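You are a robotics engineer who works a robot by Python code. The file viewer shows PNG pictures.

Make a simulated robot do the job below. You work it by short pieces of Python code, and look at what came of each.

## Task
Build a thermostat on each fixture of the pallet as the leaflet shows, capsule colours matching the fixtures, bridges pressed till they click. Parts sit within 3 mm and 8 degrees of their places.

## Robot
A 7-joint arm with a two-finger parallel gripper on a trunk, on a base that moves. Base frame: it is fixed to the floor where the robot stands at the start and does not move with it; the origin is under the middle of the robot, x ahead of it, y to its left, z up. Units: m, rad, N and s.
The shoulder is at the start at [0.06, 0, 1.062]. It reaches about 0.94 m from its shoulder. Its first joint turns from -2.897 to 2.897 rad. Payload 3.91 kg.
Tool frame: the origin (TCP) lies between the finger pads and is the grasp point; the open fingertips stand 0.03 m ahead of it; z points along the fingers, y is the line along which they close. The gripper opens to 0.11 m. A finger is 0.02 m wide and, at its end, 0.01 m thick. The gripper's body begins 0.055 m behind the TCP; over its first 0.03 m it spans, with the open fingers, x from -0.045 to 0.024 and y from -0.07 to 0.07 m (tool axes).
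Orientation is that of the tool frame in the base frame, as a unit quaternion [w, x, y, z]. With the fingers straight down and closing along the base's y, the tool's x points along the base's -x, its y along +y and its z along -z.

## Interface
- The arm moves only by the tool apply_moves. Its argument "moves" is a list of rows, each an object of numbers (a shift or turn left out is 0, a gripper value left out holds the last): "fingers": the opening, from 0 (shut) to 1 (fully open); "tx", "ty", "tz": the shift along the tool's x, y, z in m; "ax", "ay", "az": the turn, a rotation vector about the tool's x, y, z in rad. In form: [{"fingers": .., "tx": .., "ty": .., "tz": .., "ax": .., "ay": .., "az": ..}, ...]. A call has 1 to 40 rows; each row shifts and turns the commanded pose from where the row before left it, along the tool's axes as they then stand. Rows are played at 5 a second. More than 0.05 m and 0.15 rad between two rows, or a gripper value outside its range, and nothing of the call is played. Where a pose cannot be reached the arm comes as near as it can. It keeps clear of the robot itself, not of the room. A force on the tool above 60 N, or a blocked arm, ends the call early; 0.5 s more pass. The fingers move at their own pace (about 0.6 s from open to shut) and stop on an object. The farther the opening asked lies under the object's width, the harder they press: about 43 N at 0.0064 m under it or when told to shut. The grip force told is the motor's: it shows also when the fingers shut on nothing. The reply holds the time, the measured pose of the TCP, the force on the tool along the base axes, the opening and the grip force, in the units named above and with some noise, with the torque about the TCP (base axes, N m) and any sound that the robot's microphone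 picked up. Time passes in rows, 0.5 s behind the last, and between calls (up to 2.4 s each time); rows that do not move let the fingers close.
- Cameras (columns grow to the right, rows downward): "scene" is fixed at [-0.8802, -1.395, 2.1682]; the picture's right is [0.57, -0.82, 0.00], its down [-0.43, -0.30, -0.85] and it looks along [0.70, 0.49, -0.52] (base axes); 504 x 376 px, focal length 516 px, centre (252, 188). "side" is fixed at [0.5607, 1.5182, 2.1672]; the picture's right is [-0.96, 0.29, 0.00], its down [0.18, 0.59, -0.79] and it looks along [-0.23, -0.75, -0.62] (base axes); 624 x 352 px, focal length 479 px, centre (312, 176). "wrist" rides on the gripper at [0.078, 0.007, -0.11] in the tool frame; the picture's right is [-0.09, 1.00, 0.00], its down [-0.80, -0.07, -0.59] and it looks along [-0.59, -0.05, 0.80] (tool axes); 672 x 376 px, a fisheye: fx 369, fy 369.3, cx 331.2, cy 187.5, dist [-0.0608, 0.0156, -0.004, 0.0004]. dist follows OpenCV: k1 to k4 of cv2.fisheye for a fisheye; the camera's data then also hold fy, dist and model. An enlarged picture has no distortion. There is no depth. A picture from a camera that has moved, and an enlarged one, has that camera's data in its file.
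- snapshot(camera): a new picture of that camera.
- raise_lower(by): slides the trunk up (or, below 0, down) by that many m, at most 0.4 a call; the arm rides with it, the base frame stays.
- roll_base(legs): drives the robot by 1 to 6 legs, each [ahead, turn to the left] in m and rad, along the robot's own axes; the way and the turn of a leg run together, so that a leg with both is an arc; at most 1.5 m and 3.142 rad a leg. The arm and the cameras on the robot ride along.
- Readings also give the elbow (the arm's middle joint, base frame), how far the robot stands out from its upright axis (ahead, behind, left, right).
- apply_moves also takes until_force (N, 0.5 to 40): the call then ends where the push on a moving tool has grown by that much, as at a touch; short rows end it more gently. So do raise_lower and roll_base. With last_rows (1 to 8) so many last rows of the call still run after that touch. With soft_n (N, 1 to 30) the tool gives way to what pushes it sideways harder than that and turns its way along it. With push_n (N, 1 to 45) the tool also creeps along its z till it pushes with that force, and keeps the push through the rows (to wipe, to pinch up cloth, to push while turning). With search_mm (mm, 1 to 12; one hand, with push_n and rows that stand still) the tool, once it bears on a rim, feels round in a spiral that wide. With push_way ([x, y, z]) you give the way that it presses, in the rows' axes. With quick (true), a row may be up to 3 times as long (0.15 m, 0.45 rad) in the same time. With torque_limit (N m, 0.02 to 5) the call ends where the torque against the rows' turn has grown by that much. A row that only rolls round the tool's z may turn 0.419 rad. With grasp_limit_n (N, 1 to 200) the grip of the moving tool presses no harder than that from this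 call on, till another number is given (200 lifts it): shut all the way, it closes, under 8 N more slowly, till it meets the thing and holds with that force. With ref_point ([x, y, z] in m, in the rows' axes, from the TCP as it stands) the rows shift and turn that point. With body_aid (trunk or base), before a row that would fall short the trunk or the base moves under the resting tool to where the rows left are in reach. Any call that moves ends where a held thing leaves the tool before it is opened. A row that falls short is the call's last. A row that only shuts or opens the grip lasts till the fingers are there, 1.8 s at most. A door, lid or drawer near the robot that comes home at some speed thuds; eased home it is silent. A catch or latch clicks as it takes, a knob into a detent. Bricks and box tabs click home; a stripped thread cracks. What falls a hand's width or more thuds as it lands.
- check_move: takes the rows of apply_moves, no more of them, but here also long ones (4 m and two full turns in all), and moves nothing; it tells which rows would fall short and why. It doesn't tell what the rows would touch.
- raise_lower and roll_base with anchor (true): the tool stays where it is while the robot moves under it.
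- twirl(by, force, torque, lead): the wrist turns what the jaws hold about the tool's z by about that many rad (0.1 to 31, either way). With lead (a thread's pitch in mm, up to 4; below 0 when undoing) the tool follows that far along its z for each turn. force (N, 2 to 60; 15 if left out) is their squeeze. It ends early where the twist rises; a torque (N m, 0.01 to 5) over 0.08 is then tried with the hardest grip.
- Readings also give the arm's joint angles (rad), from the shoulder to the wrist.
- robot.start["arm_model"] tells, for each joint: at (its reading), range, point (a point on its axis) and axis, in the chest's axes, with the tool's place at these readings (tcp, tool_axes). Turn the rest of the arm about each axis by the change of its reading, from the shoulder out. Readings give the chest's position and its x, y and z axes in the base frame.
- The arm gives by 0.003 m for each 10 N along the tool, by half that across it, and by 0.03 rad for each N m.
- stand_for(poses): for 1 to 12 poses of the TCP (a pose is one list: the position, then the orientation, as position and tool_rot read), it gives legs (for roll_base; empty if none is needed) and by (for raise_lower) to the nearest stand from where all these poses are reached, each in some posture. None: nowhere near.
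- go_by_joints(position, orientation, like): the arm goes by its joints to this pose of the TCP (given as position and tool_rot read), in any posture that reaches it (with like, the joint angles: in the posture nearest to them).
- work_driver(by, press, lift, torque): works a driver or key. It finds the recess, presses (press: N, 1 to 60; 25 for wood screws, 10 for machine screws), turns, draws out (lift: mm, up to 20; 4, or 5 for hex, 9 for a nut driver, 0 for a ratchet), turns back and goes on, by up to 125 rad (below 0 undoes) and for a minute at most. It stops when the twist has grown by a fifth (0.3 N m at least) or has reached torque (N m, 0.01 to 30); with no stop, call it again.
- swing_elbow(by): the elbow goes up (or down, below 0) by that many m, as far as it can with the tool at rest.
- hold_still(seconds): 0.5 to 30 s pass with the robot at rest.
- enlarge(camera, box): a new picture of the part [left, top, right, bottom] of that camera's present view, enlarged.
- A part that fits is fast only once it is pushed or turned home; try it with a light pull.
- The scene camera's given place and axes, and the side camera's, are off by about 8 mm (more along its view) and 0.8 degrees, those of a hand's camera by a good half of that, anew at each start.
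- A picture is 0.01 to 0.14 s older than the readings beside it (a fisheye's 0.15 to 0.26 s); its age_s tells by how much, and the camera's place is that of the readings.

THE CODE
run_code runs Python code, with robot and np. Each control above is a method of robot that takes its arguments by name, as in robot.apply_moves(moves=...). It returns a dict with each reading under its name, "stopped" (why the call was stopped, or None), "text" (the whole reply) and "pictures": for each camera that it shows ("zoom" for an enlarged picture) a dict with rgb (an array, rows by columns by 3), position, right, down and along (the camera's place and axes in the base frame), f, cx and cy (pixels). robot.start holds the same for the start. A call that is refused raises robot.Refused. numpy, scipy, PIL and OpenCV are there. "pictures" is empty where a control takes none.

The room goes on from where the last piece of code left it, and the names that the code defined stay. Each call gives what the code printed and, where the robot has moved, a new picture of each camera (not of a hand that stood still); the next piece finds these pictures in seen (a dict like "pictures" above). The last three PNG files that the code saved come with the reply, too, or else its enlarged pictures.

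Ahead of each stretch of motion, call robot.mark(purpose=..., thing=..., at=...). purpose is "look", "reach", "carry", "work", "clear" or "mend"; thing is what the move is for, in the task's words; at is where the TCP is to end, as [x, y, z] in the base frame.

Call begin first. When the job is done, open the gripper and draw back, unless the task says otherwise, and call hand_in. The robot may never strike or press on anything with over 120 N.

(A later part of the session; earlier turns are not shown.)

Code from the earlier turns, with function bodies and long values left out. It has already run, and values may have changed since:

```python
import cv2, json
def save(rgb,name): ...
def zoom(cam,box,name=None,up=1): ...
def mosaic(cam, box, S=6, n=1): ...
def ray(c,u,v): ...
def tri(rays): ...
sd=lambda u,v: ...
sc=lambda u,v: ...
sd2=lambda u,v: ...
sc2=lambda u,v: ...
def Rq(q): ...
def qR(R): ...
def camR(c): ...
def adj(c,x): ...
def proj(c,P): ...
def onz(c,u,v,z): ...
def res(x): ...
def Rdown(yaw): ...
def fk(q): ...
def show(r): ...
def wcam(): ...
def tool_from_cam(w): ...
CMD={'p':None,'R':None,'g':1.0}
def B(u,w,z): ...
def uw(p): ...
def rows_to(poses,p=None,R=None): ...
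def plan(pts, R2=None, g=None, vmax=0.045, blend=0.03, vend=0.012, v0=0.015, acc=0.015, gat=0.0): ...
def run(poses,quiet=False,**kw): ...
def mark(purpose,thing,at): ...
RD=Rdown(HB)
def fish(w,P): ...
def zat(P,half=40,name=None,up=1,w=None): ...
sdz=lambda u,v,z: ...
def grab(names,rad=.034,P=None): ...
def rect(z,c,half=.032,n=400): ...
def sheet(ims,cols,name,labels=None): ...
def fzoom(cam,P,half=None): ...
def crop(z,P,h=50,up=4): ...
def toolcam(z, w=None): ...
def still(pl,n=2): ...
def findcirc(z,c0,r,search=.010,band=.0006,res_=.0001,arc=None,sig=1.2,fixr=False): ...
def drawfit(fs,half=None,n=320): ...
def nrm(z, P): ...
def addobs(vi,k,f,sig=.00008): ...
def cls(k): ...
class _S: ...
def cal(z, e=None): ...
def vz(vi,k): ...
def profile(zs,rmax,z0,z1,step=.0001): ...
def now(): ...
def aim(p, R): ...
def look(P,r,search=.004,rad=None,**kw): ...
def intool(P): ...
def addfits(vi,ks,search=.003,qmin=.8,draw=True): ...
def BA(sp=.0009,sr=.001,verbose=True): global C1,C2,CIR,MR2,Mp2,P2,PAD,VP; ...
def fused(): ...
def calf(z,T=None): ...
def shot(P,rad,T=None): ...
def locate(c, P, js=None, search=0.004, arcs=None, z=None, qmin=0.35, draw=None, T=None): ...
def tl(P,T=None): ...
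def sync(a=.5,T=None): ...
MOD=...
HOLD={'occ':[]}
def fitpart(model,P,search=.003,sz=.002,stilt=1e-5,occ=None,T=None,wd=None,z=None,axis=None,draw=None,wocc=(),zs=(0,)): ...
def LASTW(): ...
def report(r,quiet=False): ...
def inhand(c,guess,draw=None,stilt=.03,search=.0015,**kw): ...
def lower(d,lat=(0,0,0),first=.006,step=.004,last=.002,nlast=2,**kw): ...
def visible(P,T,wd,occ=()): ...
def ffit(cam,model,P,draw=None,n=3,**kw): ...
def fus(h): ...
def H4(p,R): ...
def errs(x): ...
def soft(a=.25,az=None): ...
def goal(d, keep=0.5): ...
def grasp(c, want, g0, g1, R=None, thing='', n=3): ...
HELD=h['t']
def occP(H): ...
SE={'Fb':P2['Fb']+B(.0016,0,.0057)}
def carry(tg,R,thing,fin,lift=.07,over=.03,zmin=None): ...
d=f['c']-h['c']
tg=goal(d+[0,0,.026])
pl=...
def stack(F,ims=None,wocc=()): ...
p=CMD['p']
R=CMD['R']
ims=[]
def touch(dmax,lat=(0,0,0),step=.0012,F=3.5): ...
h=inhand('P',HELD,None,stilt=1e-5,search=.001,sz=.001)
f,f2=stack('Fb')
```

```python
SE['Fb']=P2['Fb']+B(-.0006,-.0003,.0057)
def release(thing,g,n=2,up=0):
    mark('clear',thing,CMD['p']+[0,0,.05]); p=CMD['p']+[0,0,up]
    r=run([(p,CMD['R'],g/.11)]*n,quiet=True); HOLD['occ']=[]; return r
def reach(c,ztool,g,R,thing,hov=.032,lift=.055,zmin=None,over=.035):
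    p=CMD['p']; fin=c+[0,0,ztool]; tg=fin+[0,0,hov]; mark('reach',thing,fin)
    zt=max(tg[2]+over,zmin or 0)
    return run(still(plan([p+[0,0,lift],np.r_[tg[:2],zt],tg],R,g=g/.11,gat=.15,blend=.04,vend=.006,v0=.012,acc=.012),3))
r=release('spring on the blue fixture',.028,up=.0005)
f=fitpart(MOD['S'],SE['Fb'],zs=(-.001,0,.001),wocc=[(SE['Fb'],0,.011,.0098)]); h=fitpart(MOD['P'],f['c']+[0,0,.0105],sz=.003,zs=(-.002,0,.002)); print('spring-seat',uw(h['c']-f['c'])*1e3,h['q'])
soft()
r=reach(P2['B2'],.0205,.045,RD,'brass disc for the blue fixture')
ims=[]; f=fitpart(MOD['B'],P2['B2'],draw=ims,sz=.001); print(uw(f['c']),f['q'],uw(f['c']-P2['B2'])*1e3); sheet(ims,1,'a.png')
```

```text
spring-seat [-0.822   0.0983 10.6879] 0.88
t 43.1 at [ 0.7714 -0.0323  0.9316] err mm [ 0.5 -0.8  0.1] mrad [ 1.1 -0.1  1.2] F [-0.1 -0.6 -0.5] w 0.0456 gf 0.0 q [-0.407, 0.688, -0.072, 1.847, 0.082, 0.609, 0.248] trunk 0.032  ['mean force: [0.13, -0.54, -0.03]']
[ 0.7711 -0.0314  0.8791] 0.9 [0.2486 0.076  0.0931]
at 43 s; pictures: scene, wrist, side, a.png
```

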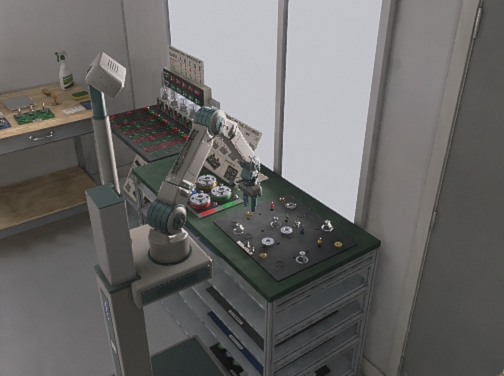

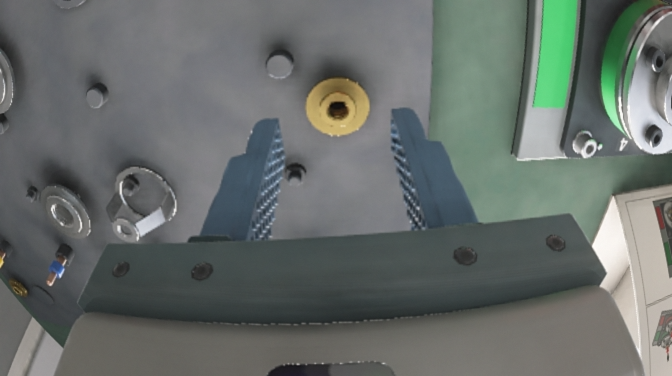

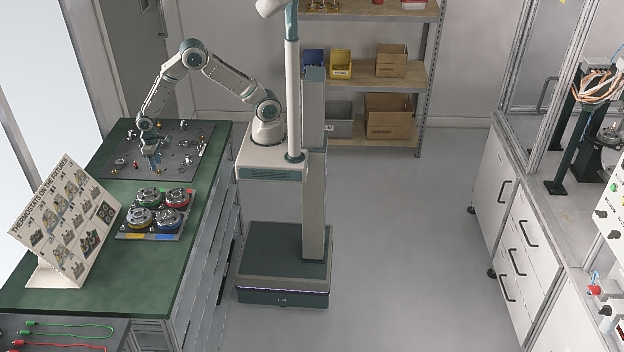

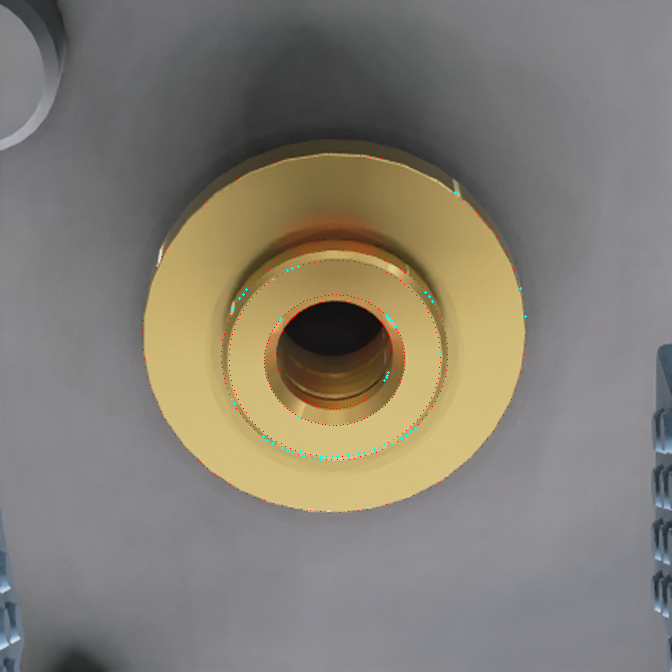

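```python
def grasp2(cl,c,want,width,squeeze,R,thing,ims=None,sz=.001,model=None,wocc=()):
    soft(); grasp(c,want,None,None,R,thing)
    f=fitpart(model or MOD[cl],c,sz=sz,occ=[],draw=ims,wocc=wocc); e=tl(f['c'])-want; print('before closing',np.round(e*1e3,2),f['q'])
    assert np.abs(e).max()<.004 and f['q']>.45
    p=CMD['p']+CMD['R']@np.array([e[0]*.6,e[1]*.9,e[2]*.6]); R=CMD['R']
    r=run([(p,R,(width+.006)/.11),(p,R,(width-squeeze)/.11)]+[(p,R,None)]*2)
    return tl(f['c'])*[1,0,1]-np.array([e[0]*.6,0,e[2]*.6])
ims=[]; g=grasp2('B',f['c'],np.array([0,0,.0205]),.031,.006,RD,'brass disc for the blue fixture',ims)
h=inhand('B',g,ims); HELD=h['t']; sheet(ims,2,'a.png')
```

```text
t 44.4 at [ 0.7708 -0.0312  0.8999] err mm [-0.1 -0.1  0.4] mrad [ 1.6 -0.4  1.6] F [-0.9  0.  -0.1] w 0.0456 gf 0.0 q [-0.405, 0.752, -0.065, 1.841, 0.087, 0.55, 0.246] trunk 0.032  ['mean force: [0.24, -0.06, -0.15]']
before closing [-0.19 -0.83 -0.38] 0.88
t 45.8 at [ 0.7704 -0.0315  0.8991] err mm [-0.6  0.3 -0.6] mrad [0.8 0.7 1.7] F [-1.1 -0.1  0.2] w 0.0299 gf 29.8 q [-0.405, 0.754, -0.065, 1.843, 0.087, 0.548, 0.246] trunk 0.032  ['mean force: [-0.1, -0.19, -0.07]']
in hand [-0.7  -0.2  19.98] tilt deg [ 0.1 -1.7] 0.88 578
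at 46 s; pictures: scene, wrist, side, a.png
```

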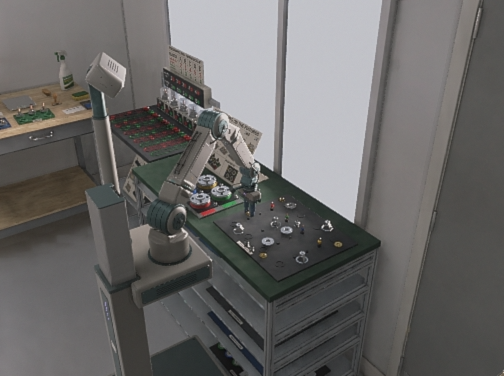

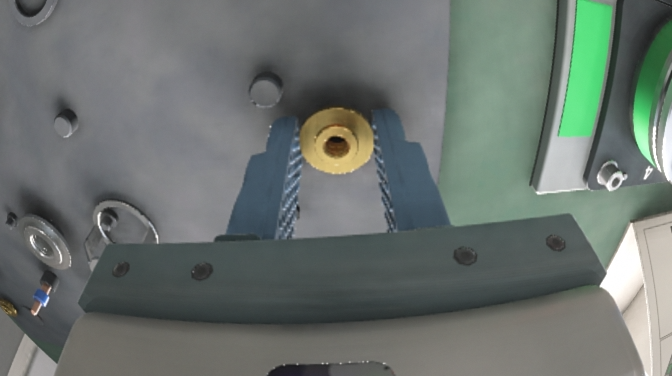

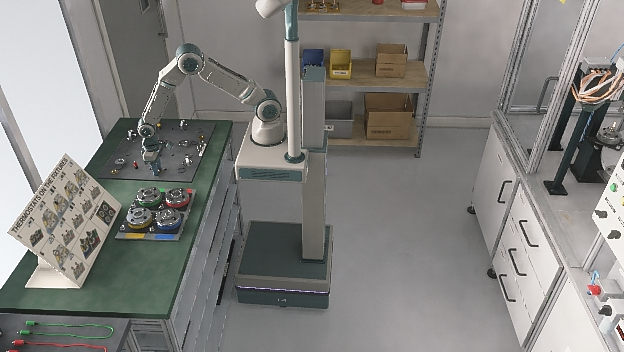

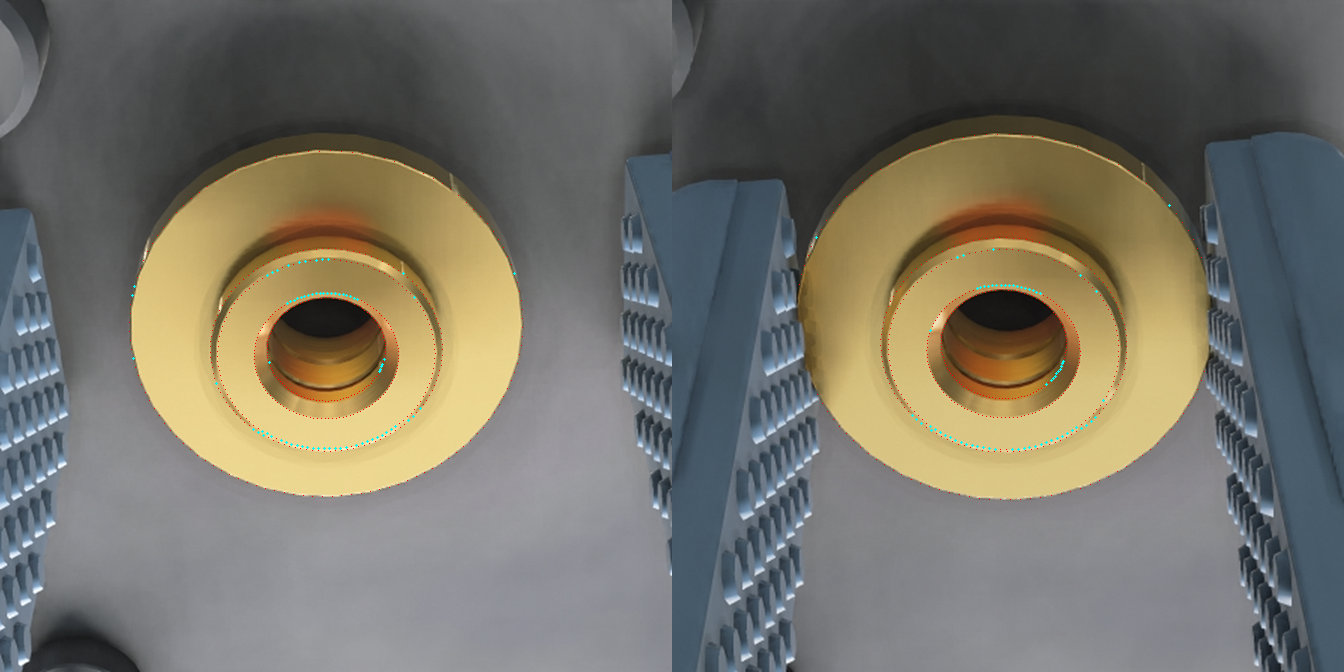

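```python
def occB(H): return [(H[0],H[1],H[2],H[2]+.0036,.009),(H[0],H[1],H[2]+.0036,H[2]+.0068,.0155),(H[0],H[1],H[2]+.0068,H[2]+.0138,.0072)]
HOLD['occ']=occB(HELD); soft()
SP={'Fb':SE['Fb']+B(-.0008,.0001,.0107)}
tg=SP['Fb']+[0,0,.0138+.015]-RD@HELD
r=carry(tg,RD,'brass disc for the blue fixture',tg-[0,0,.022])
ims=[]; h=inhand('B',HELD,ims); f,f2=stack('Fb',ims,wocc=[(SP['Fb'],-.011,0,.0098)])
g=fitpart(MOD['P'],f['c']+SP['Fb']-SE['Fb'],sz=.0002,search=.0012,draw=ims); print('spring-seat',uw(g['c']-f['c'])*1e3,g['q'],g['n'])
foot=h['c']-h['ax']*.0138; print('foot-spring',uw(foot-g['c'])*1e3); sheet([ims[1],ims[3]],2,'a.png')
```

```text
t 49.3 at [0.6255 0.2903 0.9831] err mm [-0.1  2.   1. ] mrad [2.3 1.5 1.1] F [-0.2 -0.2 -0.2] w 0.0299 gf 29.8 q [-1.028, 0.757, -0.042, 1.506, 0.04, 0.878, 0.935] trunk 0.032  ['mean force: [0.06, 0.3, -0.49]']
in hand [-0.71 -0.19 19.98] tilt deg [ 0.1 -1.6] 0.87 578
seat [0.6268 0.2886 0.9232] 0.91 264 seat-fixture [-0.98  0.24  5.27] 0.93
spring-seat [-0.6451  0.0249 10.6903] 0.73 109
foot-spring [ 0.0771  1.8671 15.4886]
at 49 s; pictures: scene, wrist, side, a.png
```

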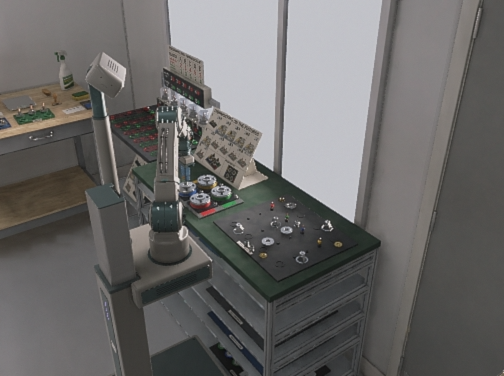

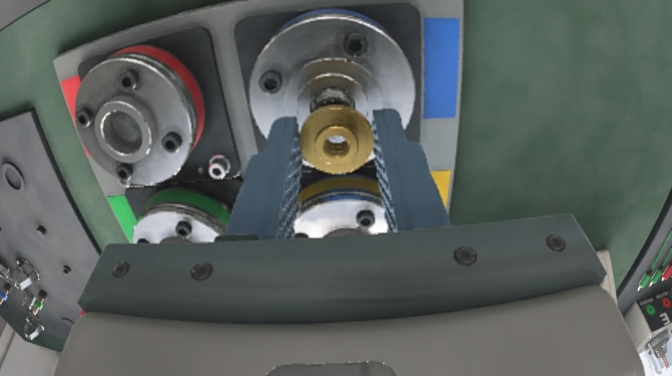

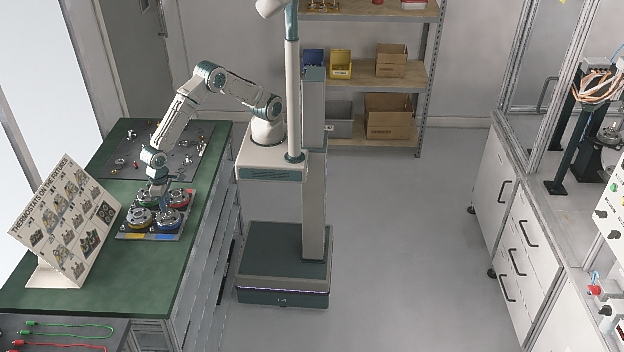

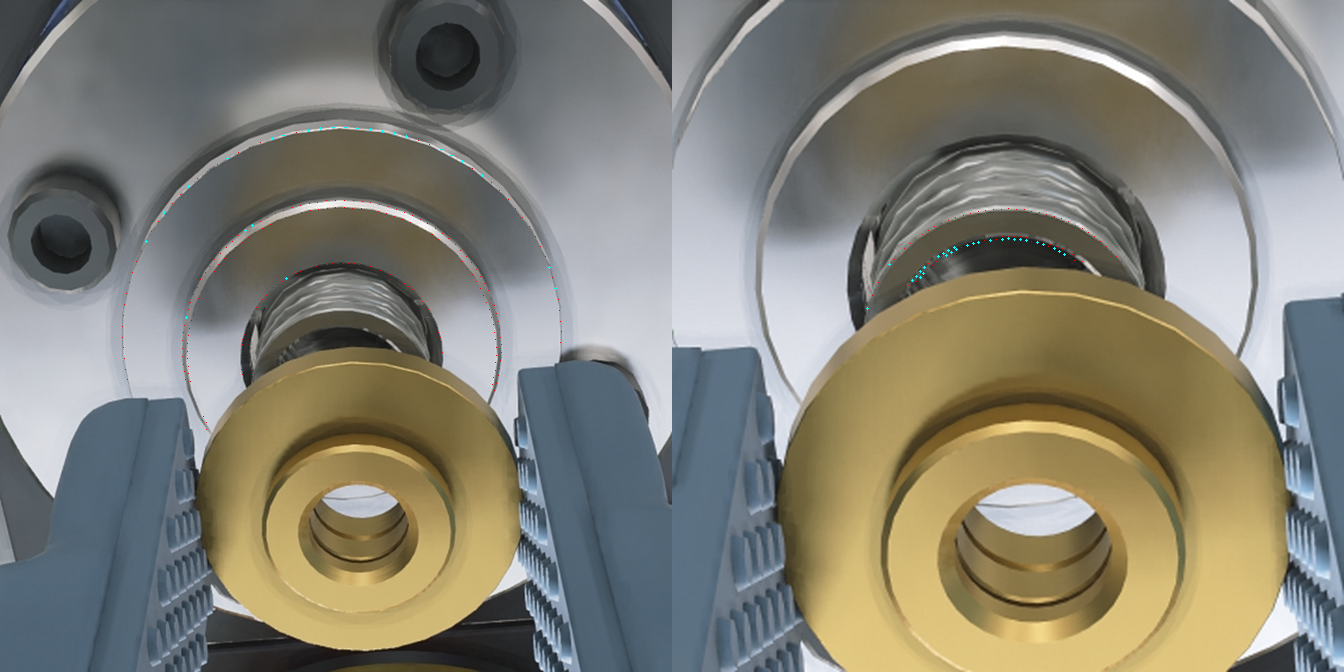

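```python
def step_to(d,bias=(0,0,0),n=3,hold=2,**kw):
    # shift the real tool by d: sideways first, easing in
    p0=CMD['p'].copy(); R=CMD['R']; d=np.array(d)+bias; fz=1-(1-np.arange(1,n+1)/n)**1.6
    pl=[(p0+np.r_[d[:2]*min(1,(i+1)/max(1,n-1)),d[2]*a],R,None) for i,a in enumerate(fz)]
    return run(pl+[pl[-1]]*hold,**kw)
REL=g['c']-f['c']
soft(); r=step_to(g['c']-foot+[0,0,.003],B(-.0006,0,0),until_force=4,n=4)
def meas_disc(F,ims=None):
    h=inhand('B',HELD,ims); f,f2=stack(F,ims,wocc=[(SP[F],-.011,0,.0098)]); d=h['c']-h['ax']*.0138-(f['c']+REL); print('foot-spring',np.round(uw(d)*1e3,2)); return d
ims=[]; d=meas_disc('Fb',ims)
if np.hypot(*d[:2])<.0018 and not r['stopped']:
    r=step_to(np.r_[-d[:2]*.8,-d[2]-.004],n=3,hold=0,until_force=4)
    if not r['stopped']: r=touch(.0045,B(.0005,0,0))
    d=meas_disc('Fb',ims)
sheet(ims[1::3],2,'a.png')
```

```text
t 50.7 at [0.6252 0.2871 0.9715] err mm [0.3 0.3 1.6] mrad [1.5 0.7 0.4] F [ 0.4 -0.6  0. ] w 0.0299 gf 29.9 q [-1.026, 0.771, -0.042, 1.52, 0.04, 0.85, 0.934] trunk 0.032  ['mean force: [-0.27, 0.16, -0.52]']
in hand [-0.76 -0.21 20.07] tilt deg [ 0.  -1.6] 0.85 578
seat [0.6271 0.2877 0.9233] 0.87 212 seat-fixture [-0.92  0.22  5.09] 0.95
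foot-spring [-0.51 -0.34  3.57]
t 51.7 at [0.6258 0.2876 0.9624] err mm [0.5 0.5 0.1] mrad [0.7 3.3 1.3] F [-0.1  0.3 -1.2] w 0.0299 gf 30.6 q [-1.025, 0.787, -0.04, 1.52, 0.042, 0.836, 0.932] trunk 0.032  []
t 53.2 at [0.6265 0.2876 0.9611] err mm [0.7 0.5 3.3] mrad [ 2.3 -0.   2.8] F [1.3 0.  0.2] w 0.0299 gf 29.7 q [-1.025, 0.789, -0.04, 1.518, 0.04, 0.834, 0.93] trunk 0.032 stopped in row 4: the force on the tool changed by as much as was asked; the commanded pose now lies on the row's line, as far along as the tool got ["stopped in row 4: the force on the tool changed by as much as was asked; the commanded pose now lies on the row's line, as far along as the tool got"]
in hand [-0.72 -0.19 19.95] tilt deg [-0.1 -1.7] 0.85 578
seat [0.6268 0.2882 0.9223] 0.93 154 seat-fixture [-0.74  0.19  4.53] 0.96
foot-spring [ 1.03 -0.29 -5.67]
at 53 s; pictures: scene, wrist, side, a.png
```

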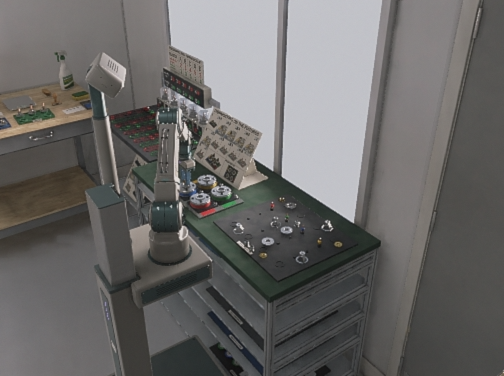

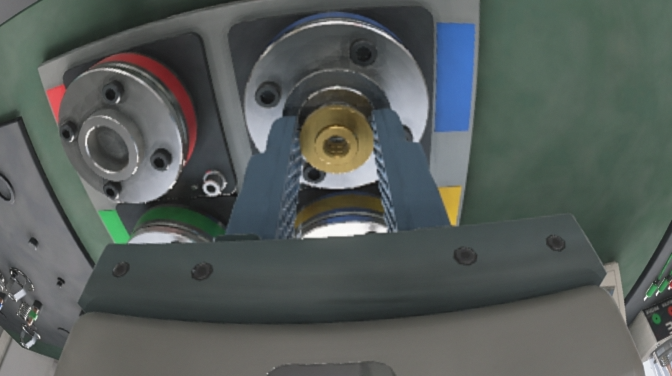

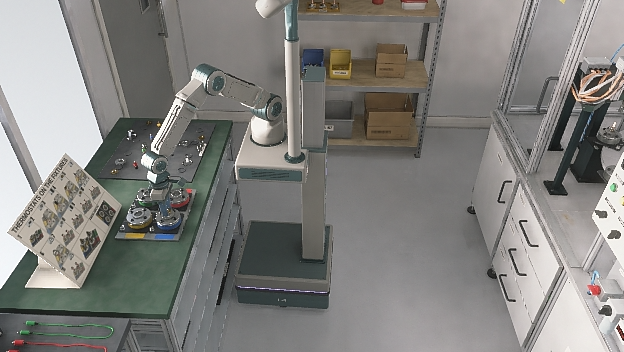

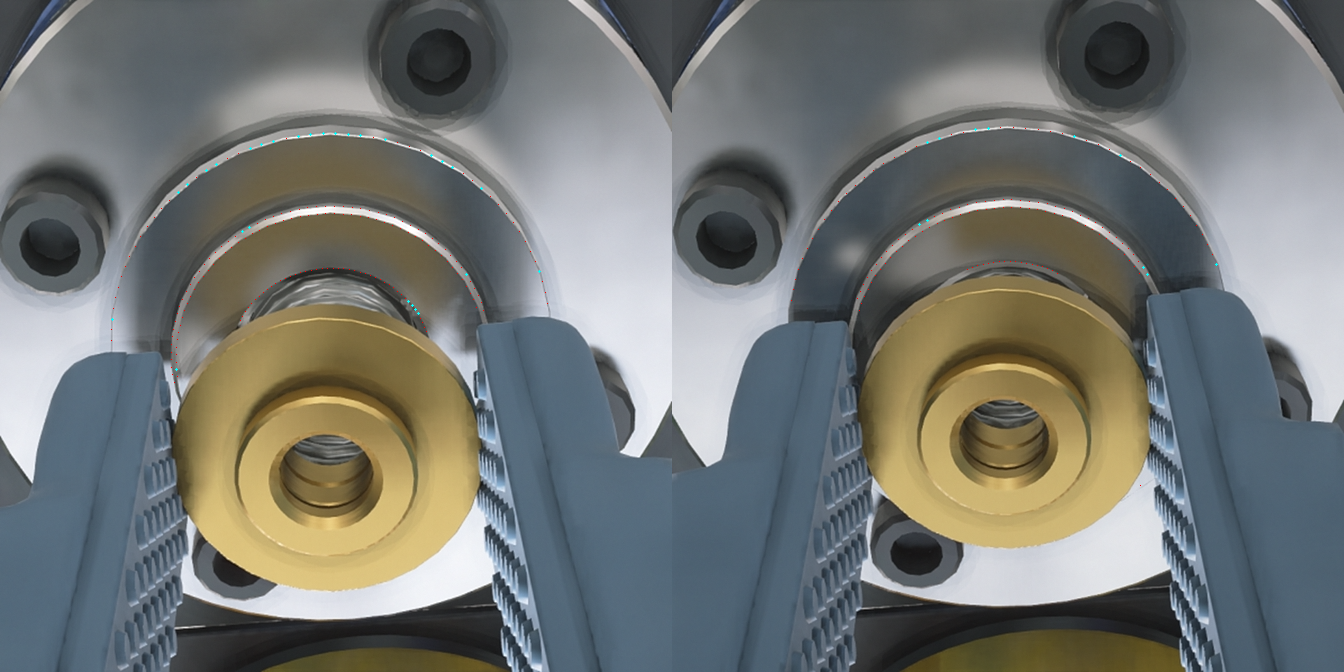

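```python
r=release('brass disc on the blue fixture',.040)
f=fitpart(MOD['S'],SE['Fb'],zs=(-.001,0,.001),wocc=[(SP['Fb'],-.011,0,.0098),(SP['Fb'],0,.0035,.0156)]); h=fitpart(MOD['B'],SP['Fb']+[0,0,.0068],stilt=.03,zs=(-.001,0,.001)); print('disc-seat',uw(h['c']-f['c'])*1e3,np.degrees(uw(h['ax'])[:2]),h['q'],uw(h['c']))
DI={'Fb':SE['Fb']+h['c']-f['c']}
soft()
r=reach(P2['blue']-[0,0,.012],.020,.030,RD,'blue capsule',hov=.036)
z=shot(P2['blue']-[0,0,.02],.028); save(z['rgb'],'a.png')
sheet([crop(fzoom(c,P2[k]),P2[k]-[0,0,.02],40,6) for c,k in (('side','red'),('scene','red'),('scene','yellow'))],3,'b.png')
```

```text
disc-seat [ 0.5287 -0.4366 17.9955] [0.1461 0.2064] 0.88 [0.6271 0.2874 0.9407]
t 58.5 at [ 0.873  -0.2795  0.949 ] err mm [ 0.8  0.4 -2.9] mrad [2.8 0.4 2.3] F [ 0.3  0.9 -0.6] w 0.0298 gf 0.1 q [0.077, 0.819, -0.065, 1.501, 0.068, 0.826, -0.206] trunk 0.032  ['mean force: [-0.03, -0.1, 0.01]']
at 59 s; pictures: scene, wrist, side, a.png, b.png
```

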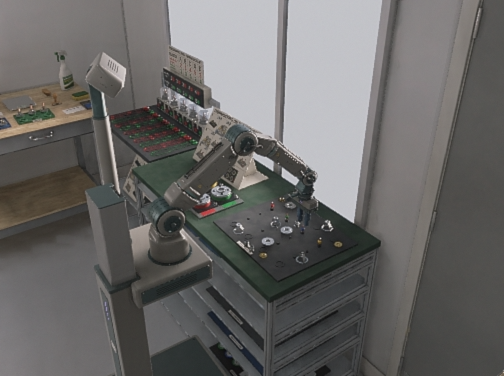

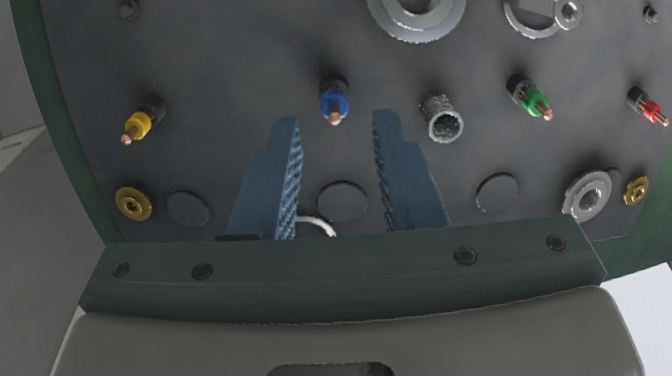

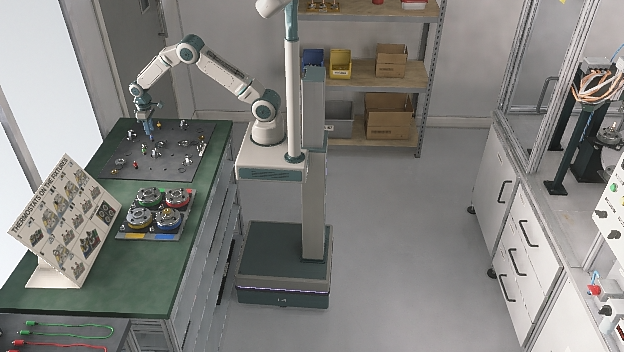

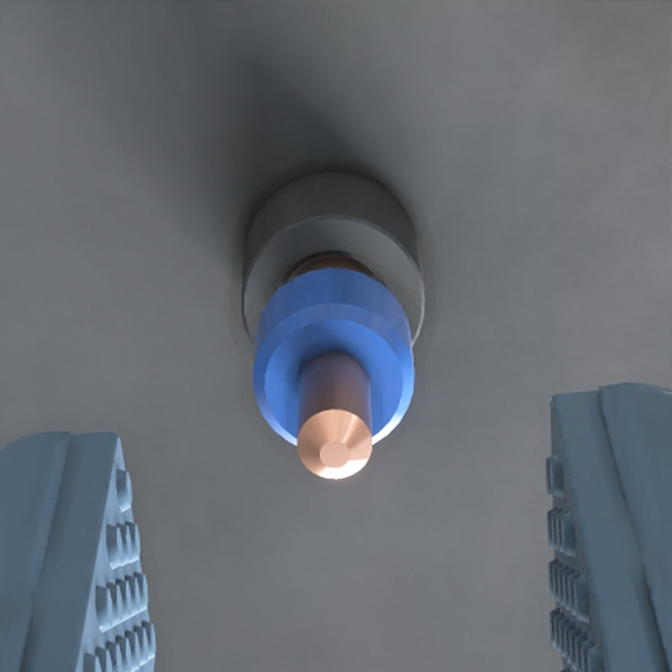

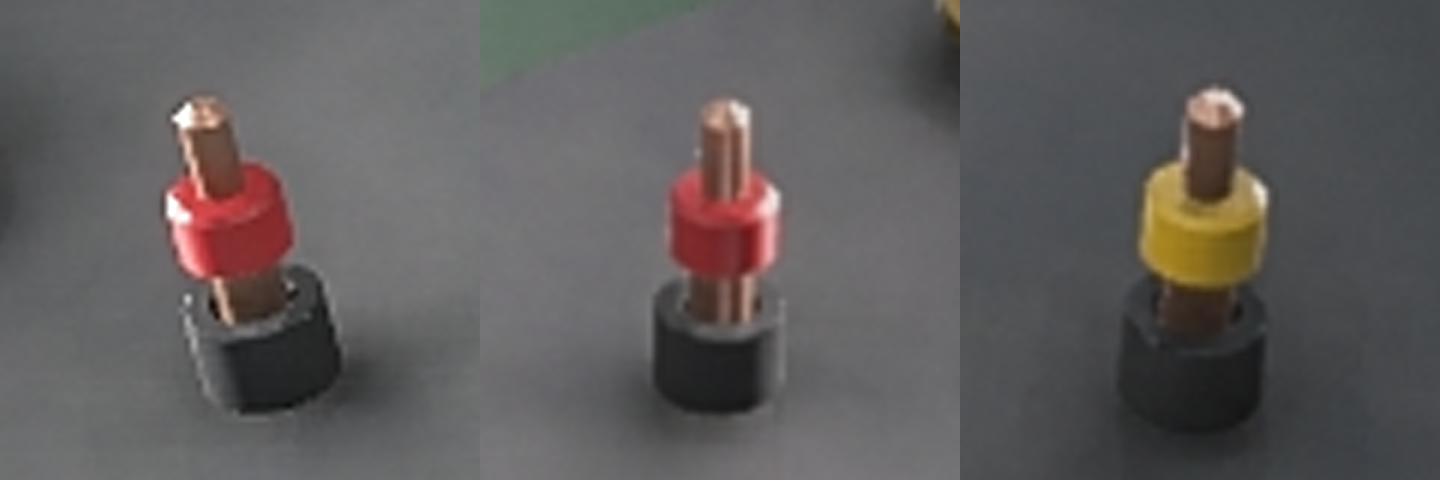

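```python
zs=[];ims=[]
for k in('blue','green','yellow'):
    z=shot(P2[k]-[0,0,.018],.026); f=findcirc(z,P2[k],.0011,.002,band=.0003); print(k,uw(f['c']),uw(f['c']-P2[k])*1e3,f['r'],f['q']); zs.append((z,f['c']))
    o=z['rgb'].copy(); th=np.radians(np.arange(0,360,6))
    for r_,dz in((.0011,0),(.003,-.002),(.006,-.013),(.007,-.014),(.007,-.0225),(.0083,-.033),(.0085,-.043)):
        for a in proj(z,f['c']+np.c_[r_*np.cos(th),r_*np.sin(th),dz+0*th]): cv2.circle(o,(int(a[0]),int(a[1])),0,(255,0,0),-1)
    ims.append(o)
sheet(ims,3,'a.png')
save(profile(zs,.011,-.045,.002),'b.png')
```

```text
blue [ 0.872  -0.28    0.9079] [-0.2197 -0.0768  0.    ] 0.001192040700164319 0.9916666666666667
green [ 0.8744 -0.1696  0.9079] [-0.1703  0.4313  0.    ] 0.0011830454254977947 0.9
yellow [ 0.8696 -0.3904  0.9079] [-0.2285 -0.677   0.    ] 0.001189144443488765 1.0
[(3.0, -1.8, 0.76), (6.8, -14.0, 0.57), (5.8, -13.1, 0.56), (8.4, -30.3, 0.44)]
at 59 s; pictures: b.png
```

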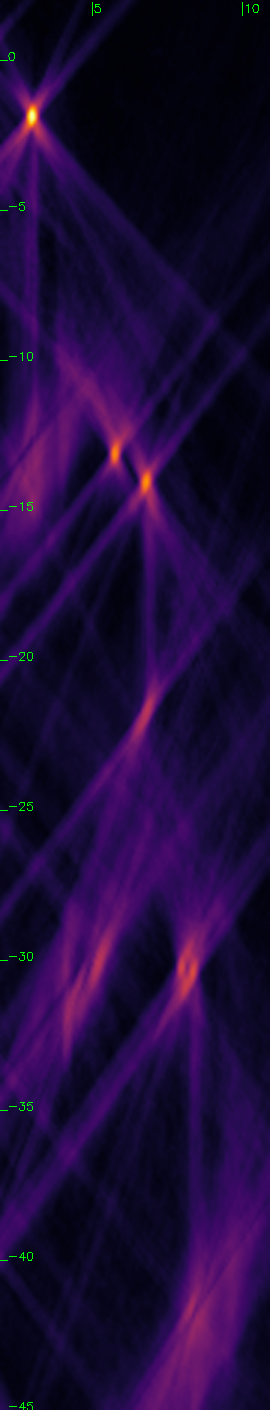

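```python
MOD['C']=[(.00119,0,''),(.003,-.0018,''),(.0058,-.0131,''),(.0068,-.014,''),(.0069,-.0216,'near')]
ims=[]; f=fitpart(MOD['C'],P2['blue'],sz=.0003,search=.002,draw=ims); print(uw(f['c']),f['q'])
soft(.25,.6)
g=grasp2('C',f['c'],np.array([0,0,.0095]),.0136,.0058,RD,'blue capsule',ims,sz=.0004)
h=inhand('C',g,ims,sz=.0004); HELD=h['t']; sheet(ims[1:],2,'a.png')
```

```text
[ 0.872  -0.28    0.9079] 0.93
t 59.8 at [ 0.8711 -0.2804  0.9197] err mm [-0.7 -0.3  1.9] mrad [2.6 0.2 1.8] F [-0.5  0.1 -0.6] w 0.0298 gf 0.0 q [0.082, 0.867, -0.061, 1.506, 0.07, 0.771, -0.209] trunk 0.032  ['mean force: [-0.05, 0.03, 0.12]']
before closing [-0.73  0.67  1.55] 0.96
t 61.0 at [ 0.8713 -0.2804  0.9192] err mm [-0.9 -0.9  2.3] mrad [0.1 0.7 2.5] F [-1.2 -0.4  2.5] w 0.0123 gf 23.5 q [0.08, 0.869, -0.063, 1.504, 0.068, 0.771, -0.208] trunk 0.032  ['mean force: [-1.12, -0.76, 2.78]']
in hand [-0.44 -0.46 10.2 ] tilt deg [ 0.  -1.3] 0.91 439
at 61 s; pictures: scene, wrist, side, a.png
```

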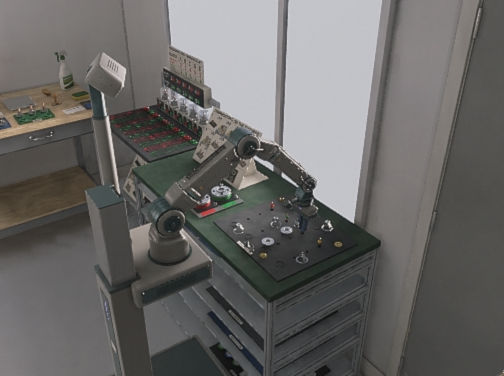

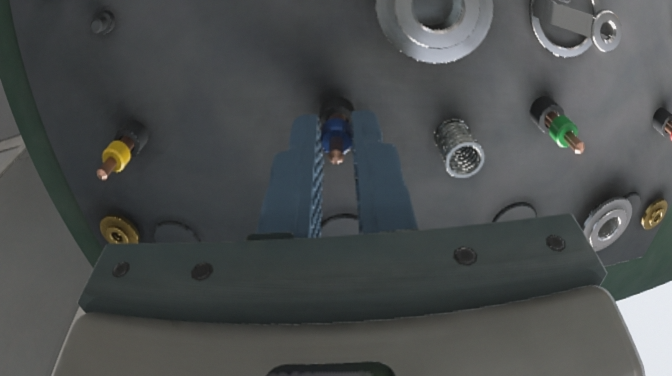

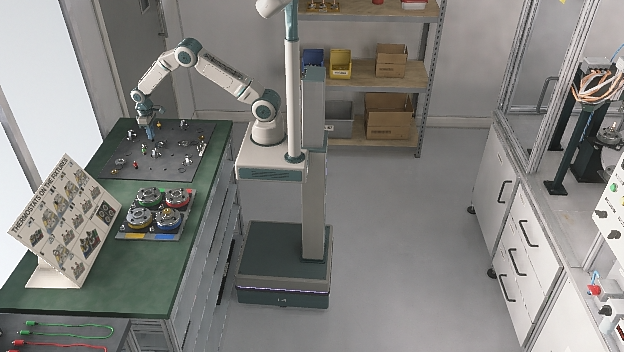

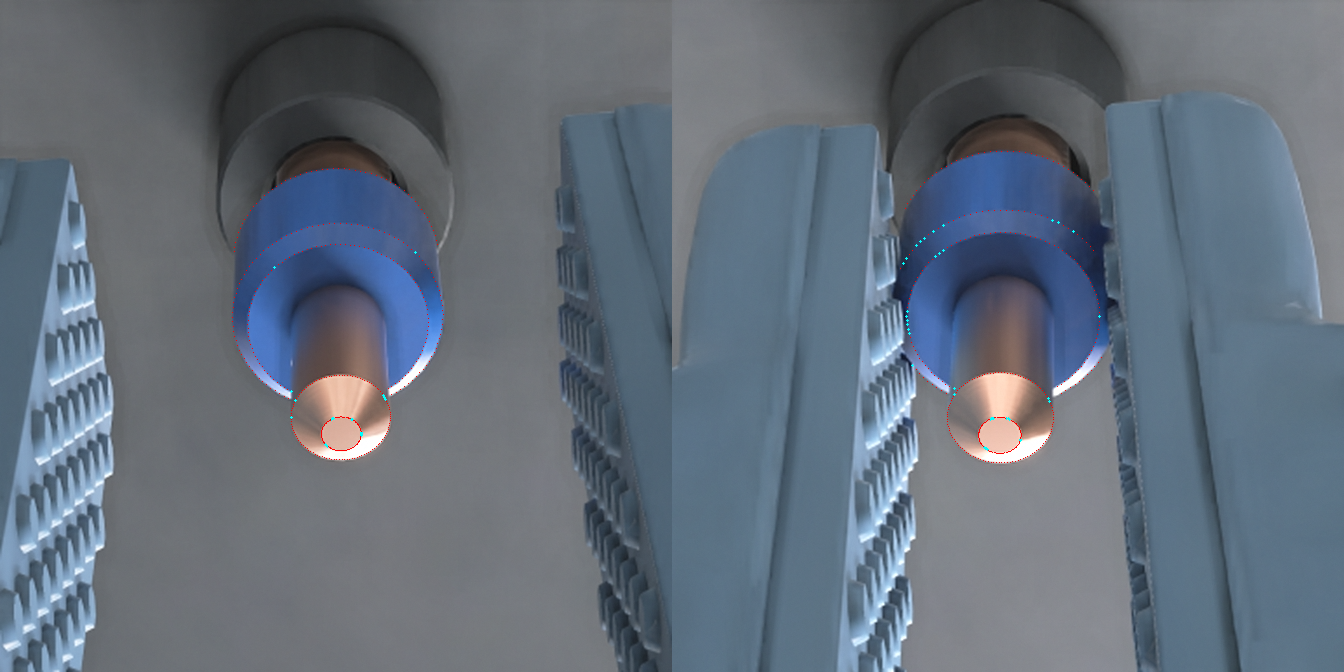

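```python
def occC(H): return [(H[0],H[1],H[2],H[2]+.013,.003),(H[0],H[1],H[2]+.013,H[2]+.0225,.0069),(H[0],H[1],H[2]+.0225,H[2]+.042,.0042)]
HOLD['occ']=occC(HELD); soft(.25,.3)
tg=DI['Fb']+[0,0,.042+.009]-RD@HELD
r=carry(tg,RD,'blue capsule',tg-[0,0,.028])
ims=[]; h=inhand('C',HELD,ims,sz=.0004)
g=fitpart(MOD['B'],DI['Fb'],draw=ims,zs=(-.001,0,.001),sz=.001); print(uw(g['c']),g['q'],g['n'])
foot=h['c']-h['ax']*.042; print('foot-disc',uw(foot-g['c'])*1e3)
z=shot(foot+[0,0,.008],.016); o=z['rgb'].copy()
for r_,dz in((.004,.002),(.003,0)):
    for a in proj(z,foot+h['ax']*dz+np.c_[r_*np.cos(th),r_*np.sin(th),0*th]): cv2.circle(o,(int(a[0]),int(a[1])),0,(0,255,0),-1)
ims.append(o); ims.append(crop(fzoom('side',foot),foot,56,6)); sheet(ims,2,'a.png')
```

```text
t 65.7 at [0.6275 0.2875 1.0026] err mm [ 0.3 -0.4  0.8] mrad [1.7 0.9 2. ] F [ 1.  -0.6 -0.3] w 0.0123 gf 23.6 q [-1.002, 0.728, -0.009, 1.499, 0.009, 0.915, 0.951] trunk 0.032  ['mean force: [0.0, 0.3, -0.61]']
in hand [-0.25 -0.2  10.24] tilt deg [ 0.8 -0.6] 0.91 426
[0.6268 0.2875 0.9406] 0.88 403
foot-disc [1.4956 0.3179 9.7531]
at 66 s; pictures: scene, wrist, side, a.png
```

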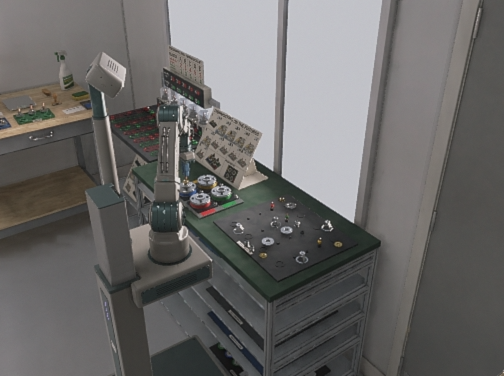

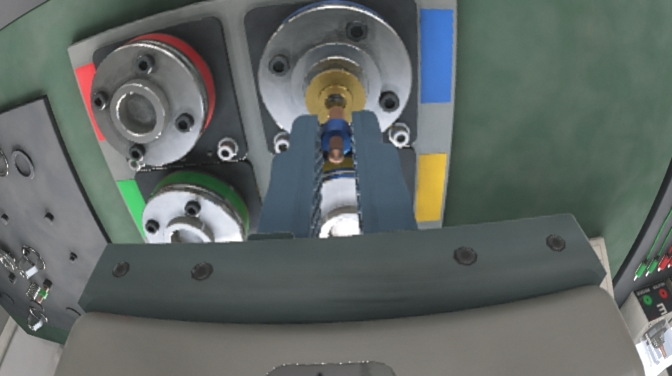

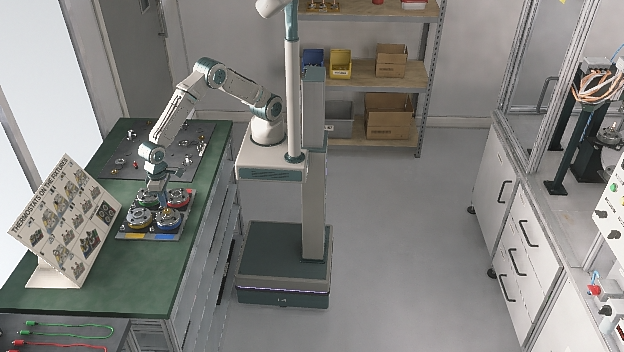

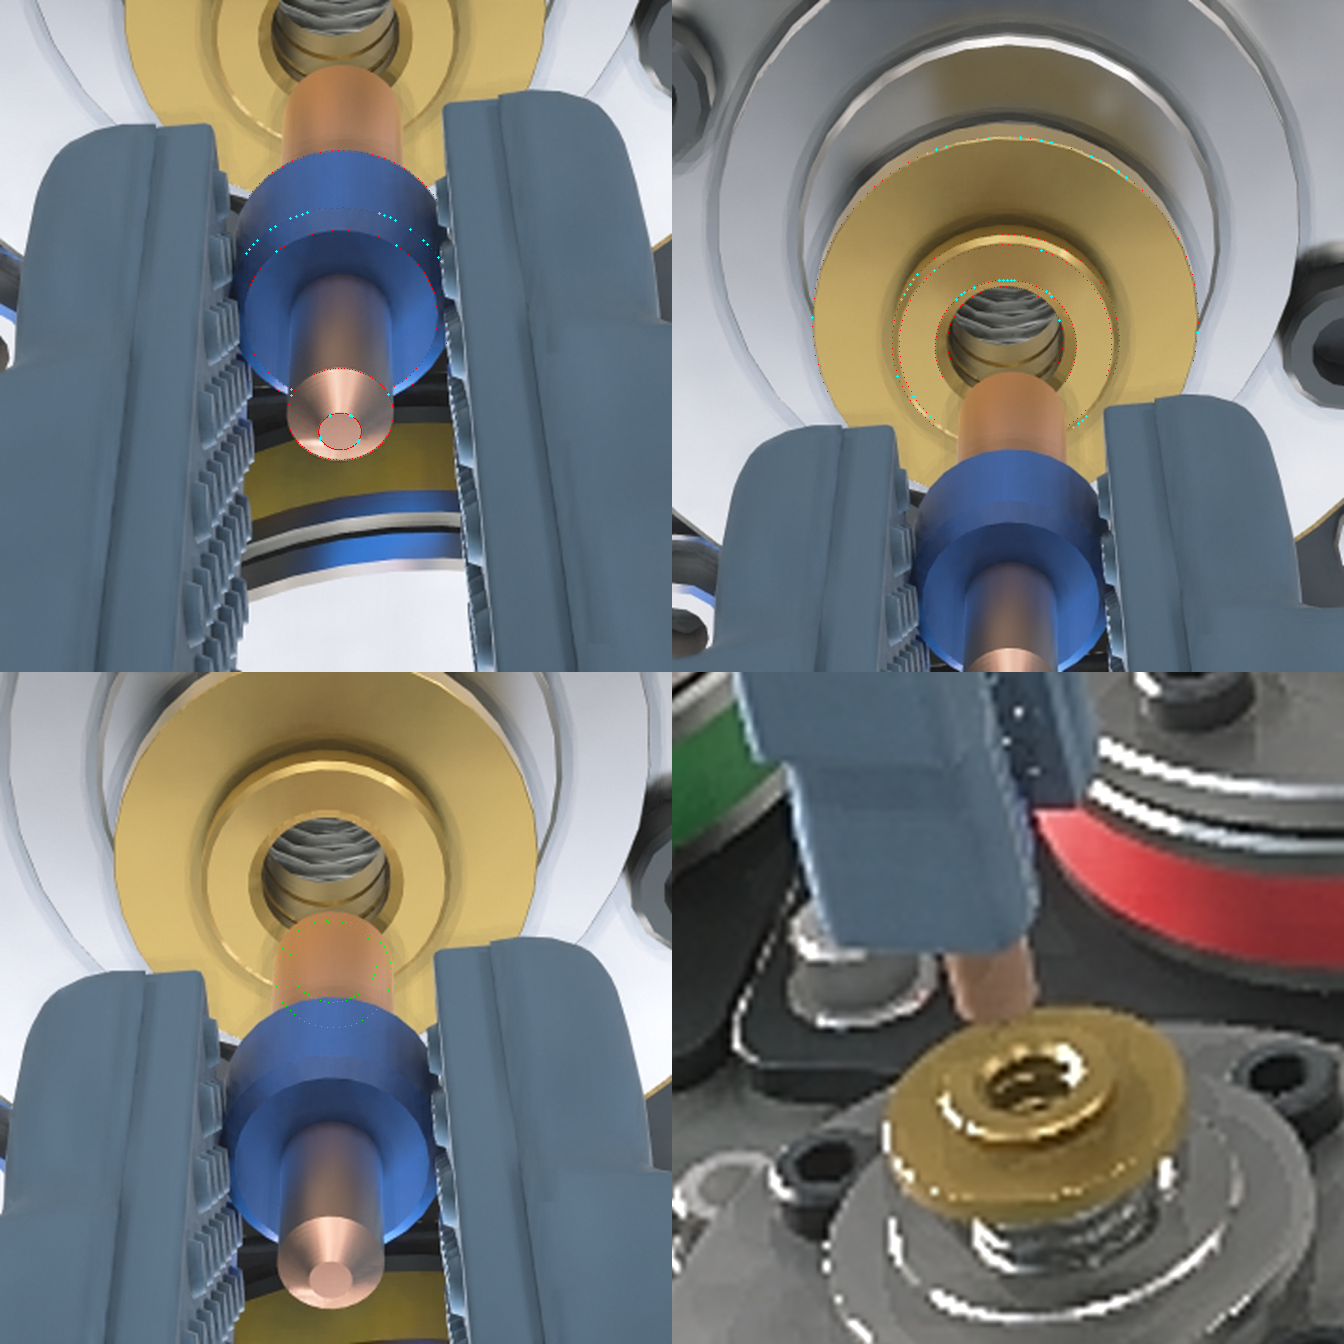

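```python
MOD['C']=MOD['C'][:5]+[(.0041,-.0402,'near')]
def meas_cap(F,ims=None):
    h=inhand('C',HELD,ims,sz=.0003); g=fitpart(MOD['B'],DI[F],draw=ims,zs=(-.001,0,.001),sz=.001); d=h['c']-h['ax']*.042-g['c']; print('foot-disc',np.round(uw(d)*1e3,2),g['q'],g['n']); return d
soft(); r=step_to(g['c']-foot+[0,0,.002],B(-.0004,0,0),until_force=4,n=3)
ims=[]; d=meas_cap('Fb',ims)
if np.hypot(*d[:2])<.0014 and not r['stopped']:
    p0=CMD['p']+np.r_[-d[:2]*.8,0]; R=CMD['R']
    r=run([(p0-[0,0,d[2]+a],R,None) for a in(-.0005,.002,.005,.009,.013,.0165)],until_force=4)
    if not r['stopped']: r=touch(.006,B(-.0003,0,0))
    d=meas_cap('Fb',ims)
sheet(ims[1::2],2,'a.png')
```

```text
t 66.9 at [0.6257 0.2877 0.9954] err mm [0.3 0.2 1.2] mrad [ 1.2 -0.   1.1] F [-0.1  0.3 -0.3] w 0.0123 gf 23.9 q [-1.005, 0.735, -0.009, 1.508, 0.009, 0.897, 0.955] trunk 0.032  ['mean force: [-0.27, 0.15, -0.21]']
in hand [-0.33 -0.22 10.33] tilt deg [ 0.4 -0.7] 0.92 482
foot-disc [-1.    0.17  3.18] 0.83 238
t 68.6 at [0.6262 0.2874 0.9758] err mm [0.  0.  1.2] mrad [ 0.9 -1.4  0.9] F [0.5 1.  0.3] w 0.0123 gf 23.7 q [-1.004, 0.766, -0.009, 1.515, 0.009, 0.859, 0.955] trunk 0.032  []
t 70.4 at [0.6257 0.2876 0.973 ] err mm [-0.1  0.2  4.4] mrad [ 1.9 -1.1  0.9] F [ 0.3 -0.1  0.7] w 0.0123 gf 23.8 q [-1.005, 0.77, -0.009, 1.517, 0.009, 0.853, 0.955] trunk 0.032 stopped in row 6: the force on the tool changed by as much as was asked; the commanded pose now lies on the row's line, as far along as the tool got ["stopped in row 6: the force on the tool changed by as much as was asked; the commanded pose now lies on the row's line, as far along as the tool got"]
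in hand [-0.25 -0.2  10.27] tilt deg [ 0.9 -0.6] 0.82 483
foot-disc [ -0.51   0.22 -19.18] 0.99 81
at 70 s; pictures: scene, wrist, side, a.png
```

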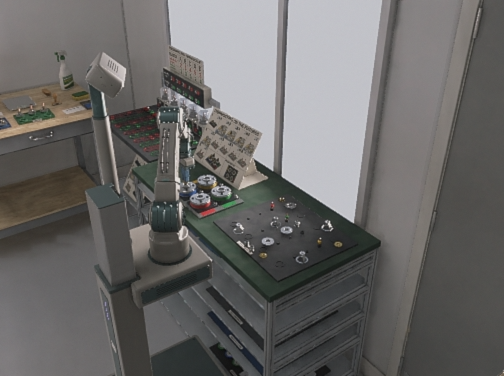

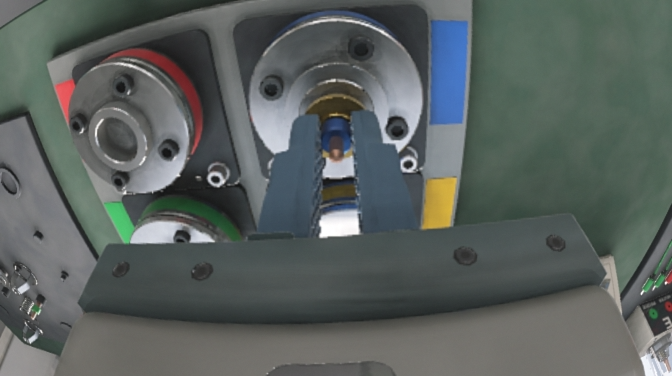

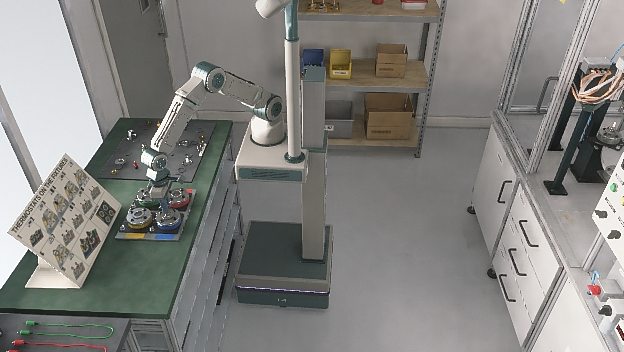

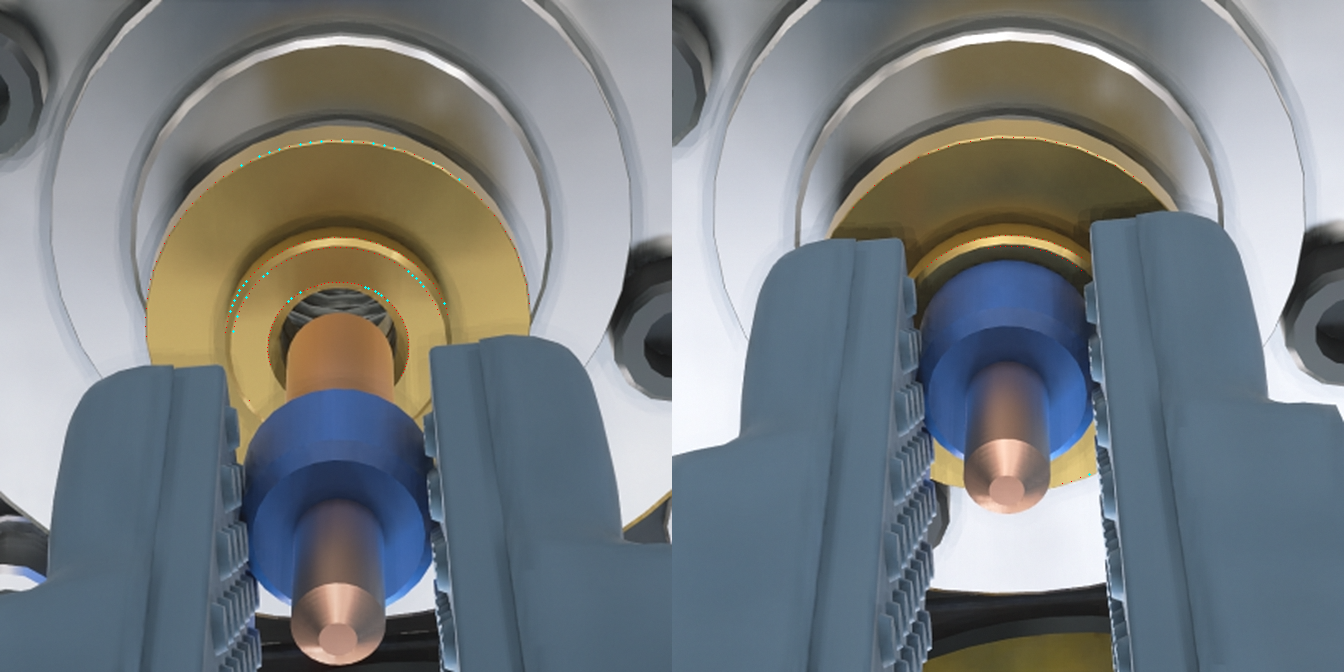

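```python
mlh=mosaic('side',[84,194,122,232],20,6)
Hm=cv2.getPerspectiveTransform(np.float32([[55,657],[524,22],[975,443],[648,1100]]),np.float32([[0,0],[1600,0],[1600,1200],[0,1200]]))
A=np.array([[8/20,0,84*8],[0,8/20,(194-150)*8],[0,0,1]]); Bm=np.array([[3,0,-1080*3],[0,3,-870*3],[0,0,1]])
save(np.clip(cv2.warpPerspective(mlh,Bm@Hm@A,(1080,900),flags=cv2.INTER_CUBIC)*1.4,0,255),'a.png')
save(profile([(vz(0,'R1'),P2['R1']),(vz(0,'R2'),P2['R2']),(vz(3,'R1'),P2['R1'])],.027,-.039,.002),'b.png')
sheet([rect(vz(0,k),P2[k]+[0,0,dz],.04,500) for k in('R1','R2') for dz in(0,-.022,-.035)],3,'c.png')
```

```text
[(5.3, -0.0, 0.72), (8.8, -0.0, 0.72), (4.1, -1.3, 0.67), (9.4, -0.8, 0.66), (23.4, -33.2, 0.62), (18.6, -33.7, 0.56), (19.3, -32.7, 0.55), (21.6, -37.7, 0.42), (3.9, -2.6, 0.41), (21.9, -37.0, 0.41), (22.7, -35.6, 0.4), (23.5, -36.3, 0.37), (23.0, -37.9, 0.37), (20.7, -38.8, 0.37)]
at 70 s; pictures: a.png, b.png, c.png
```

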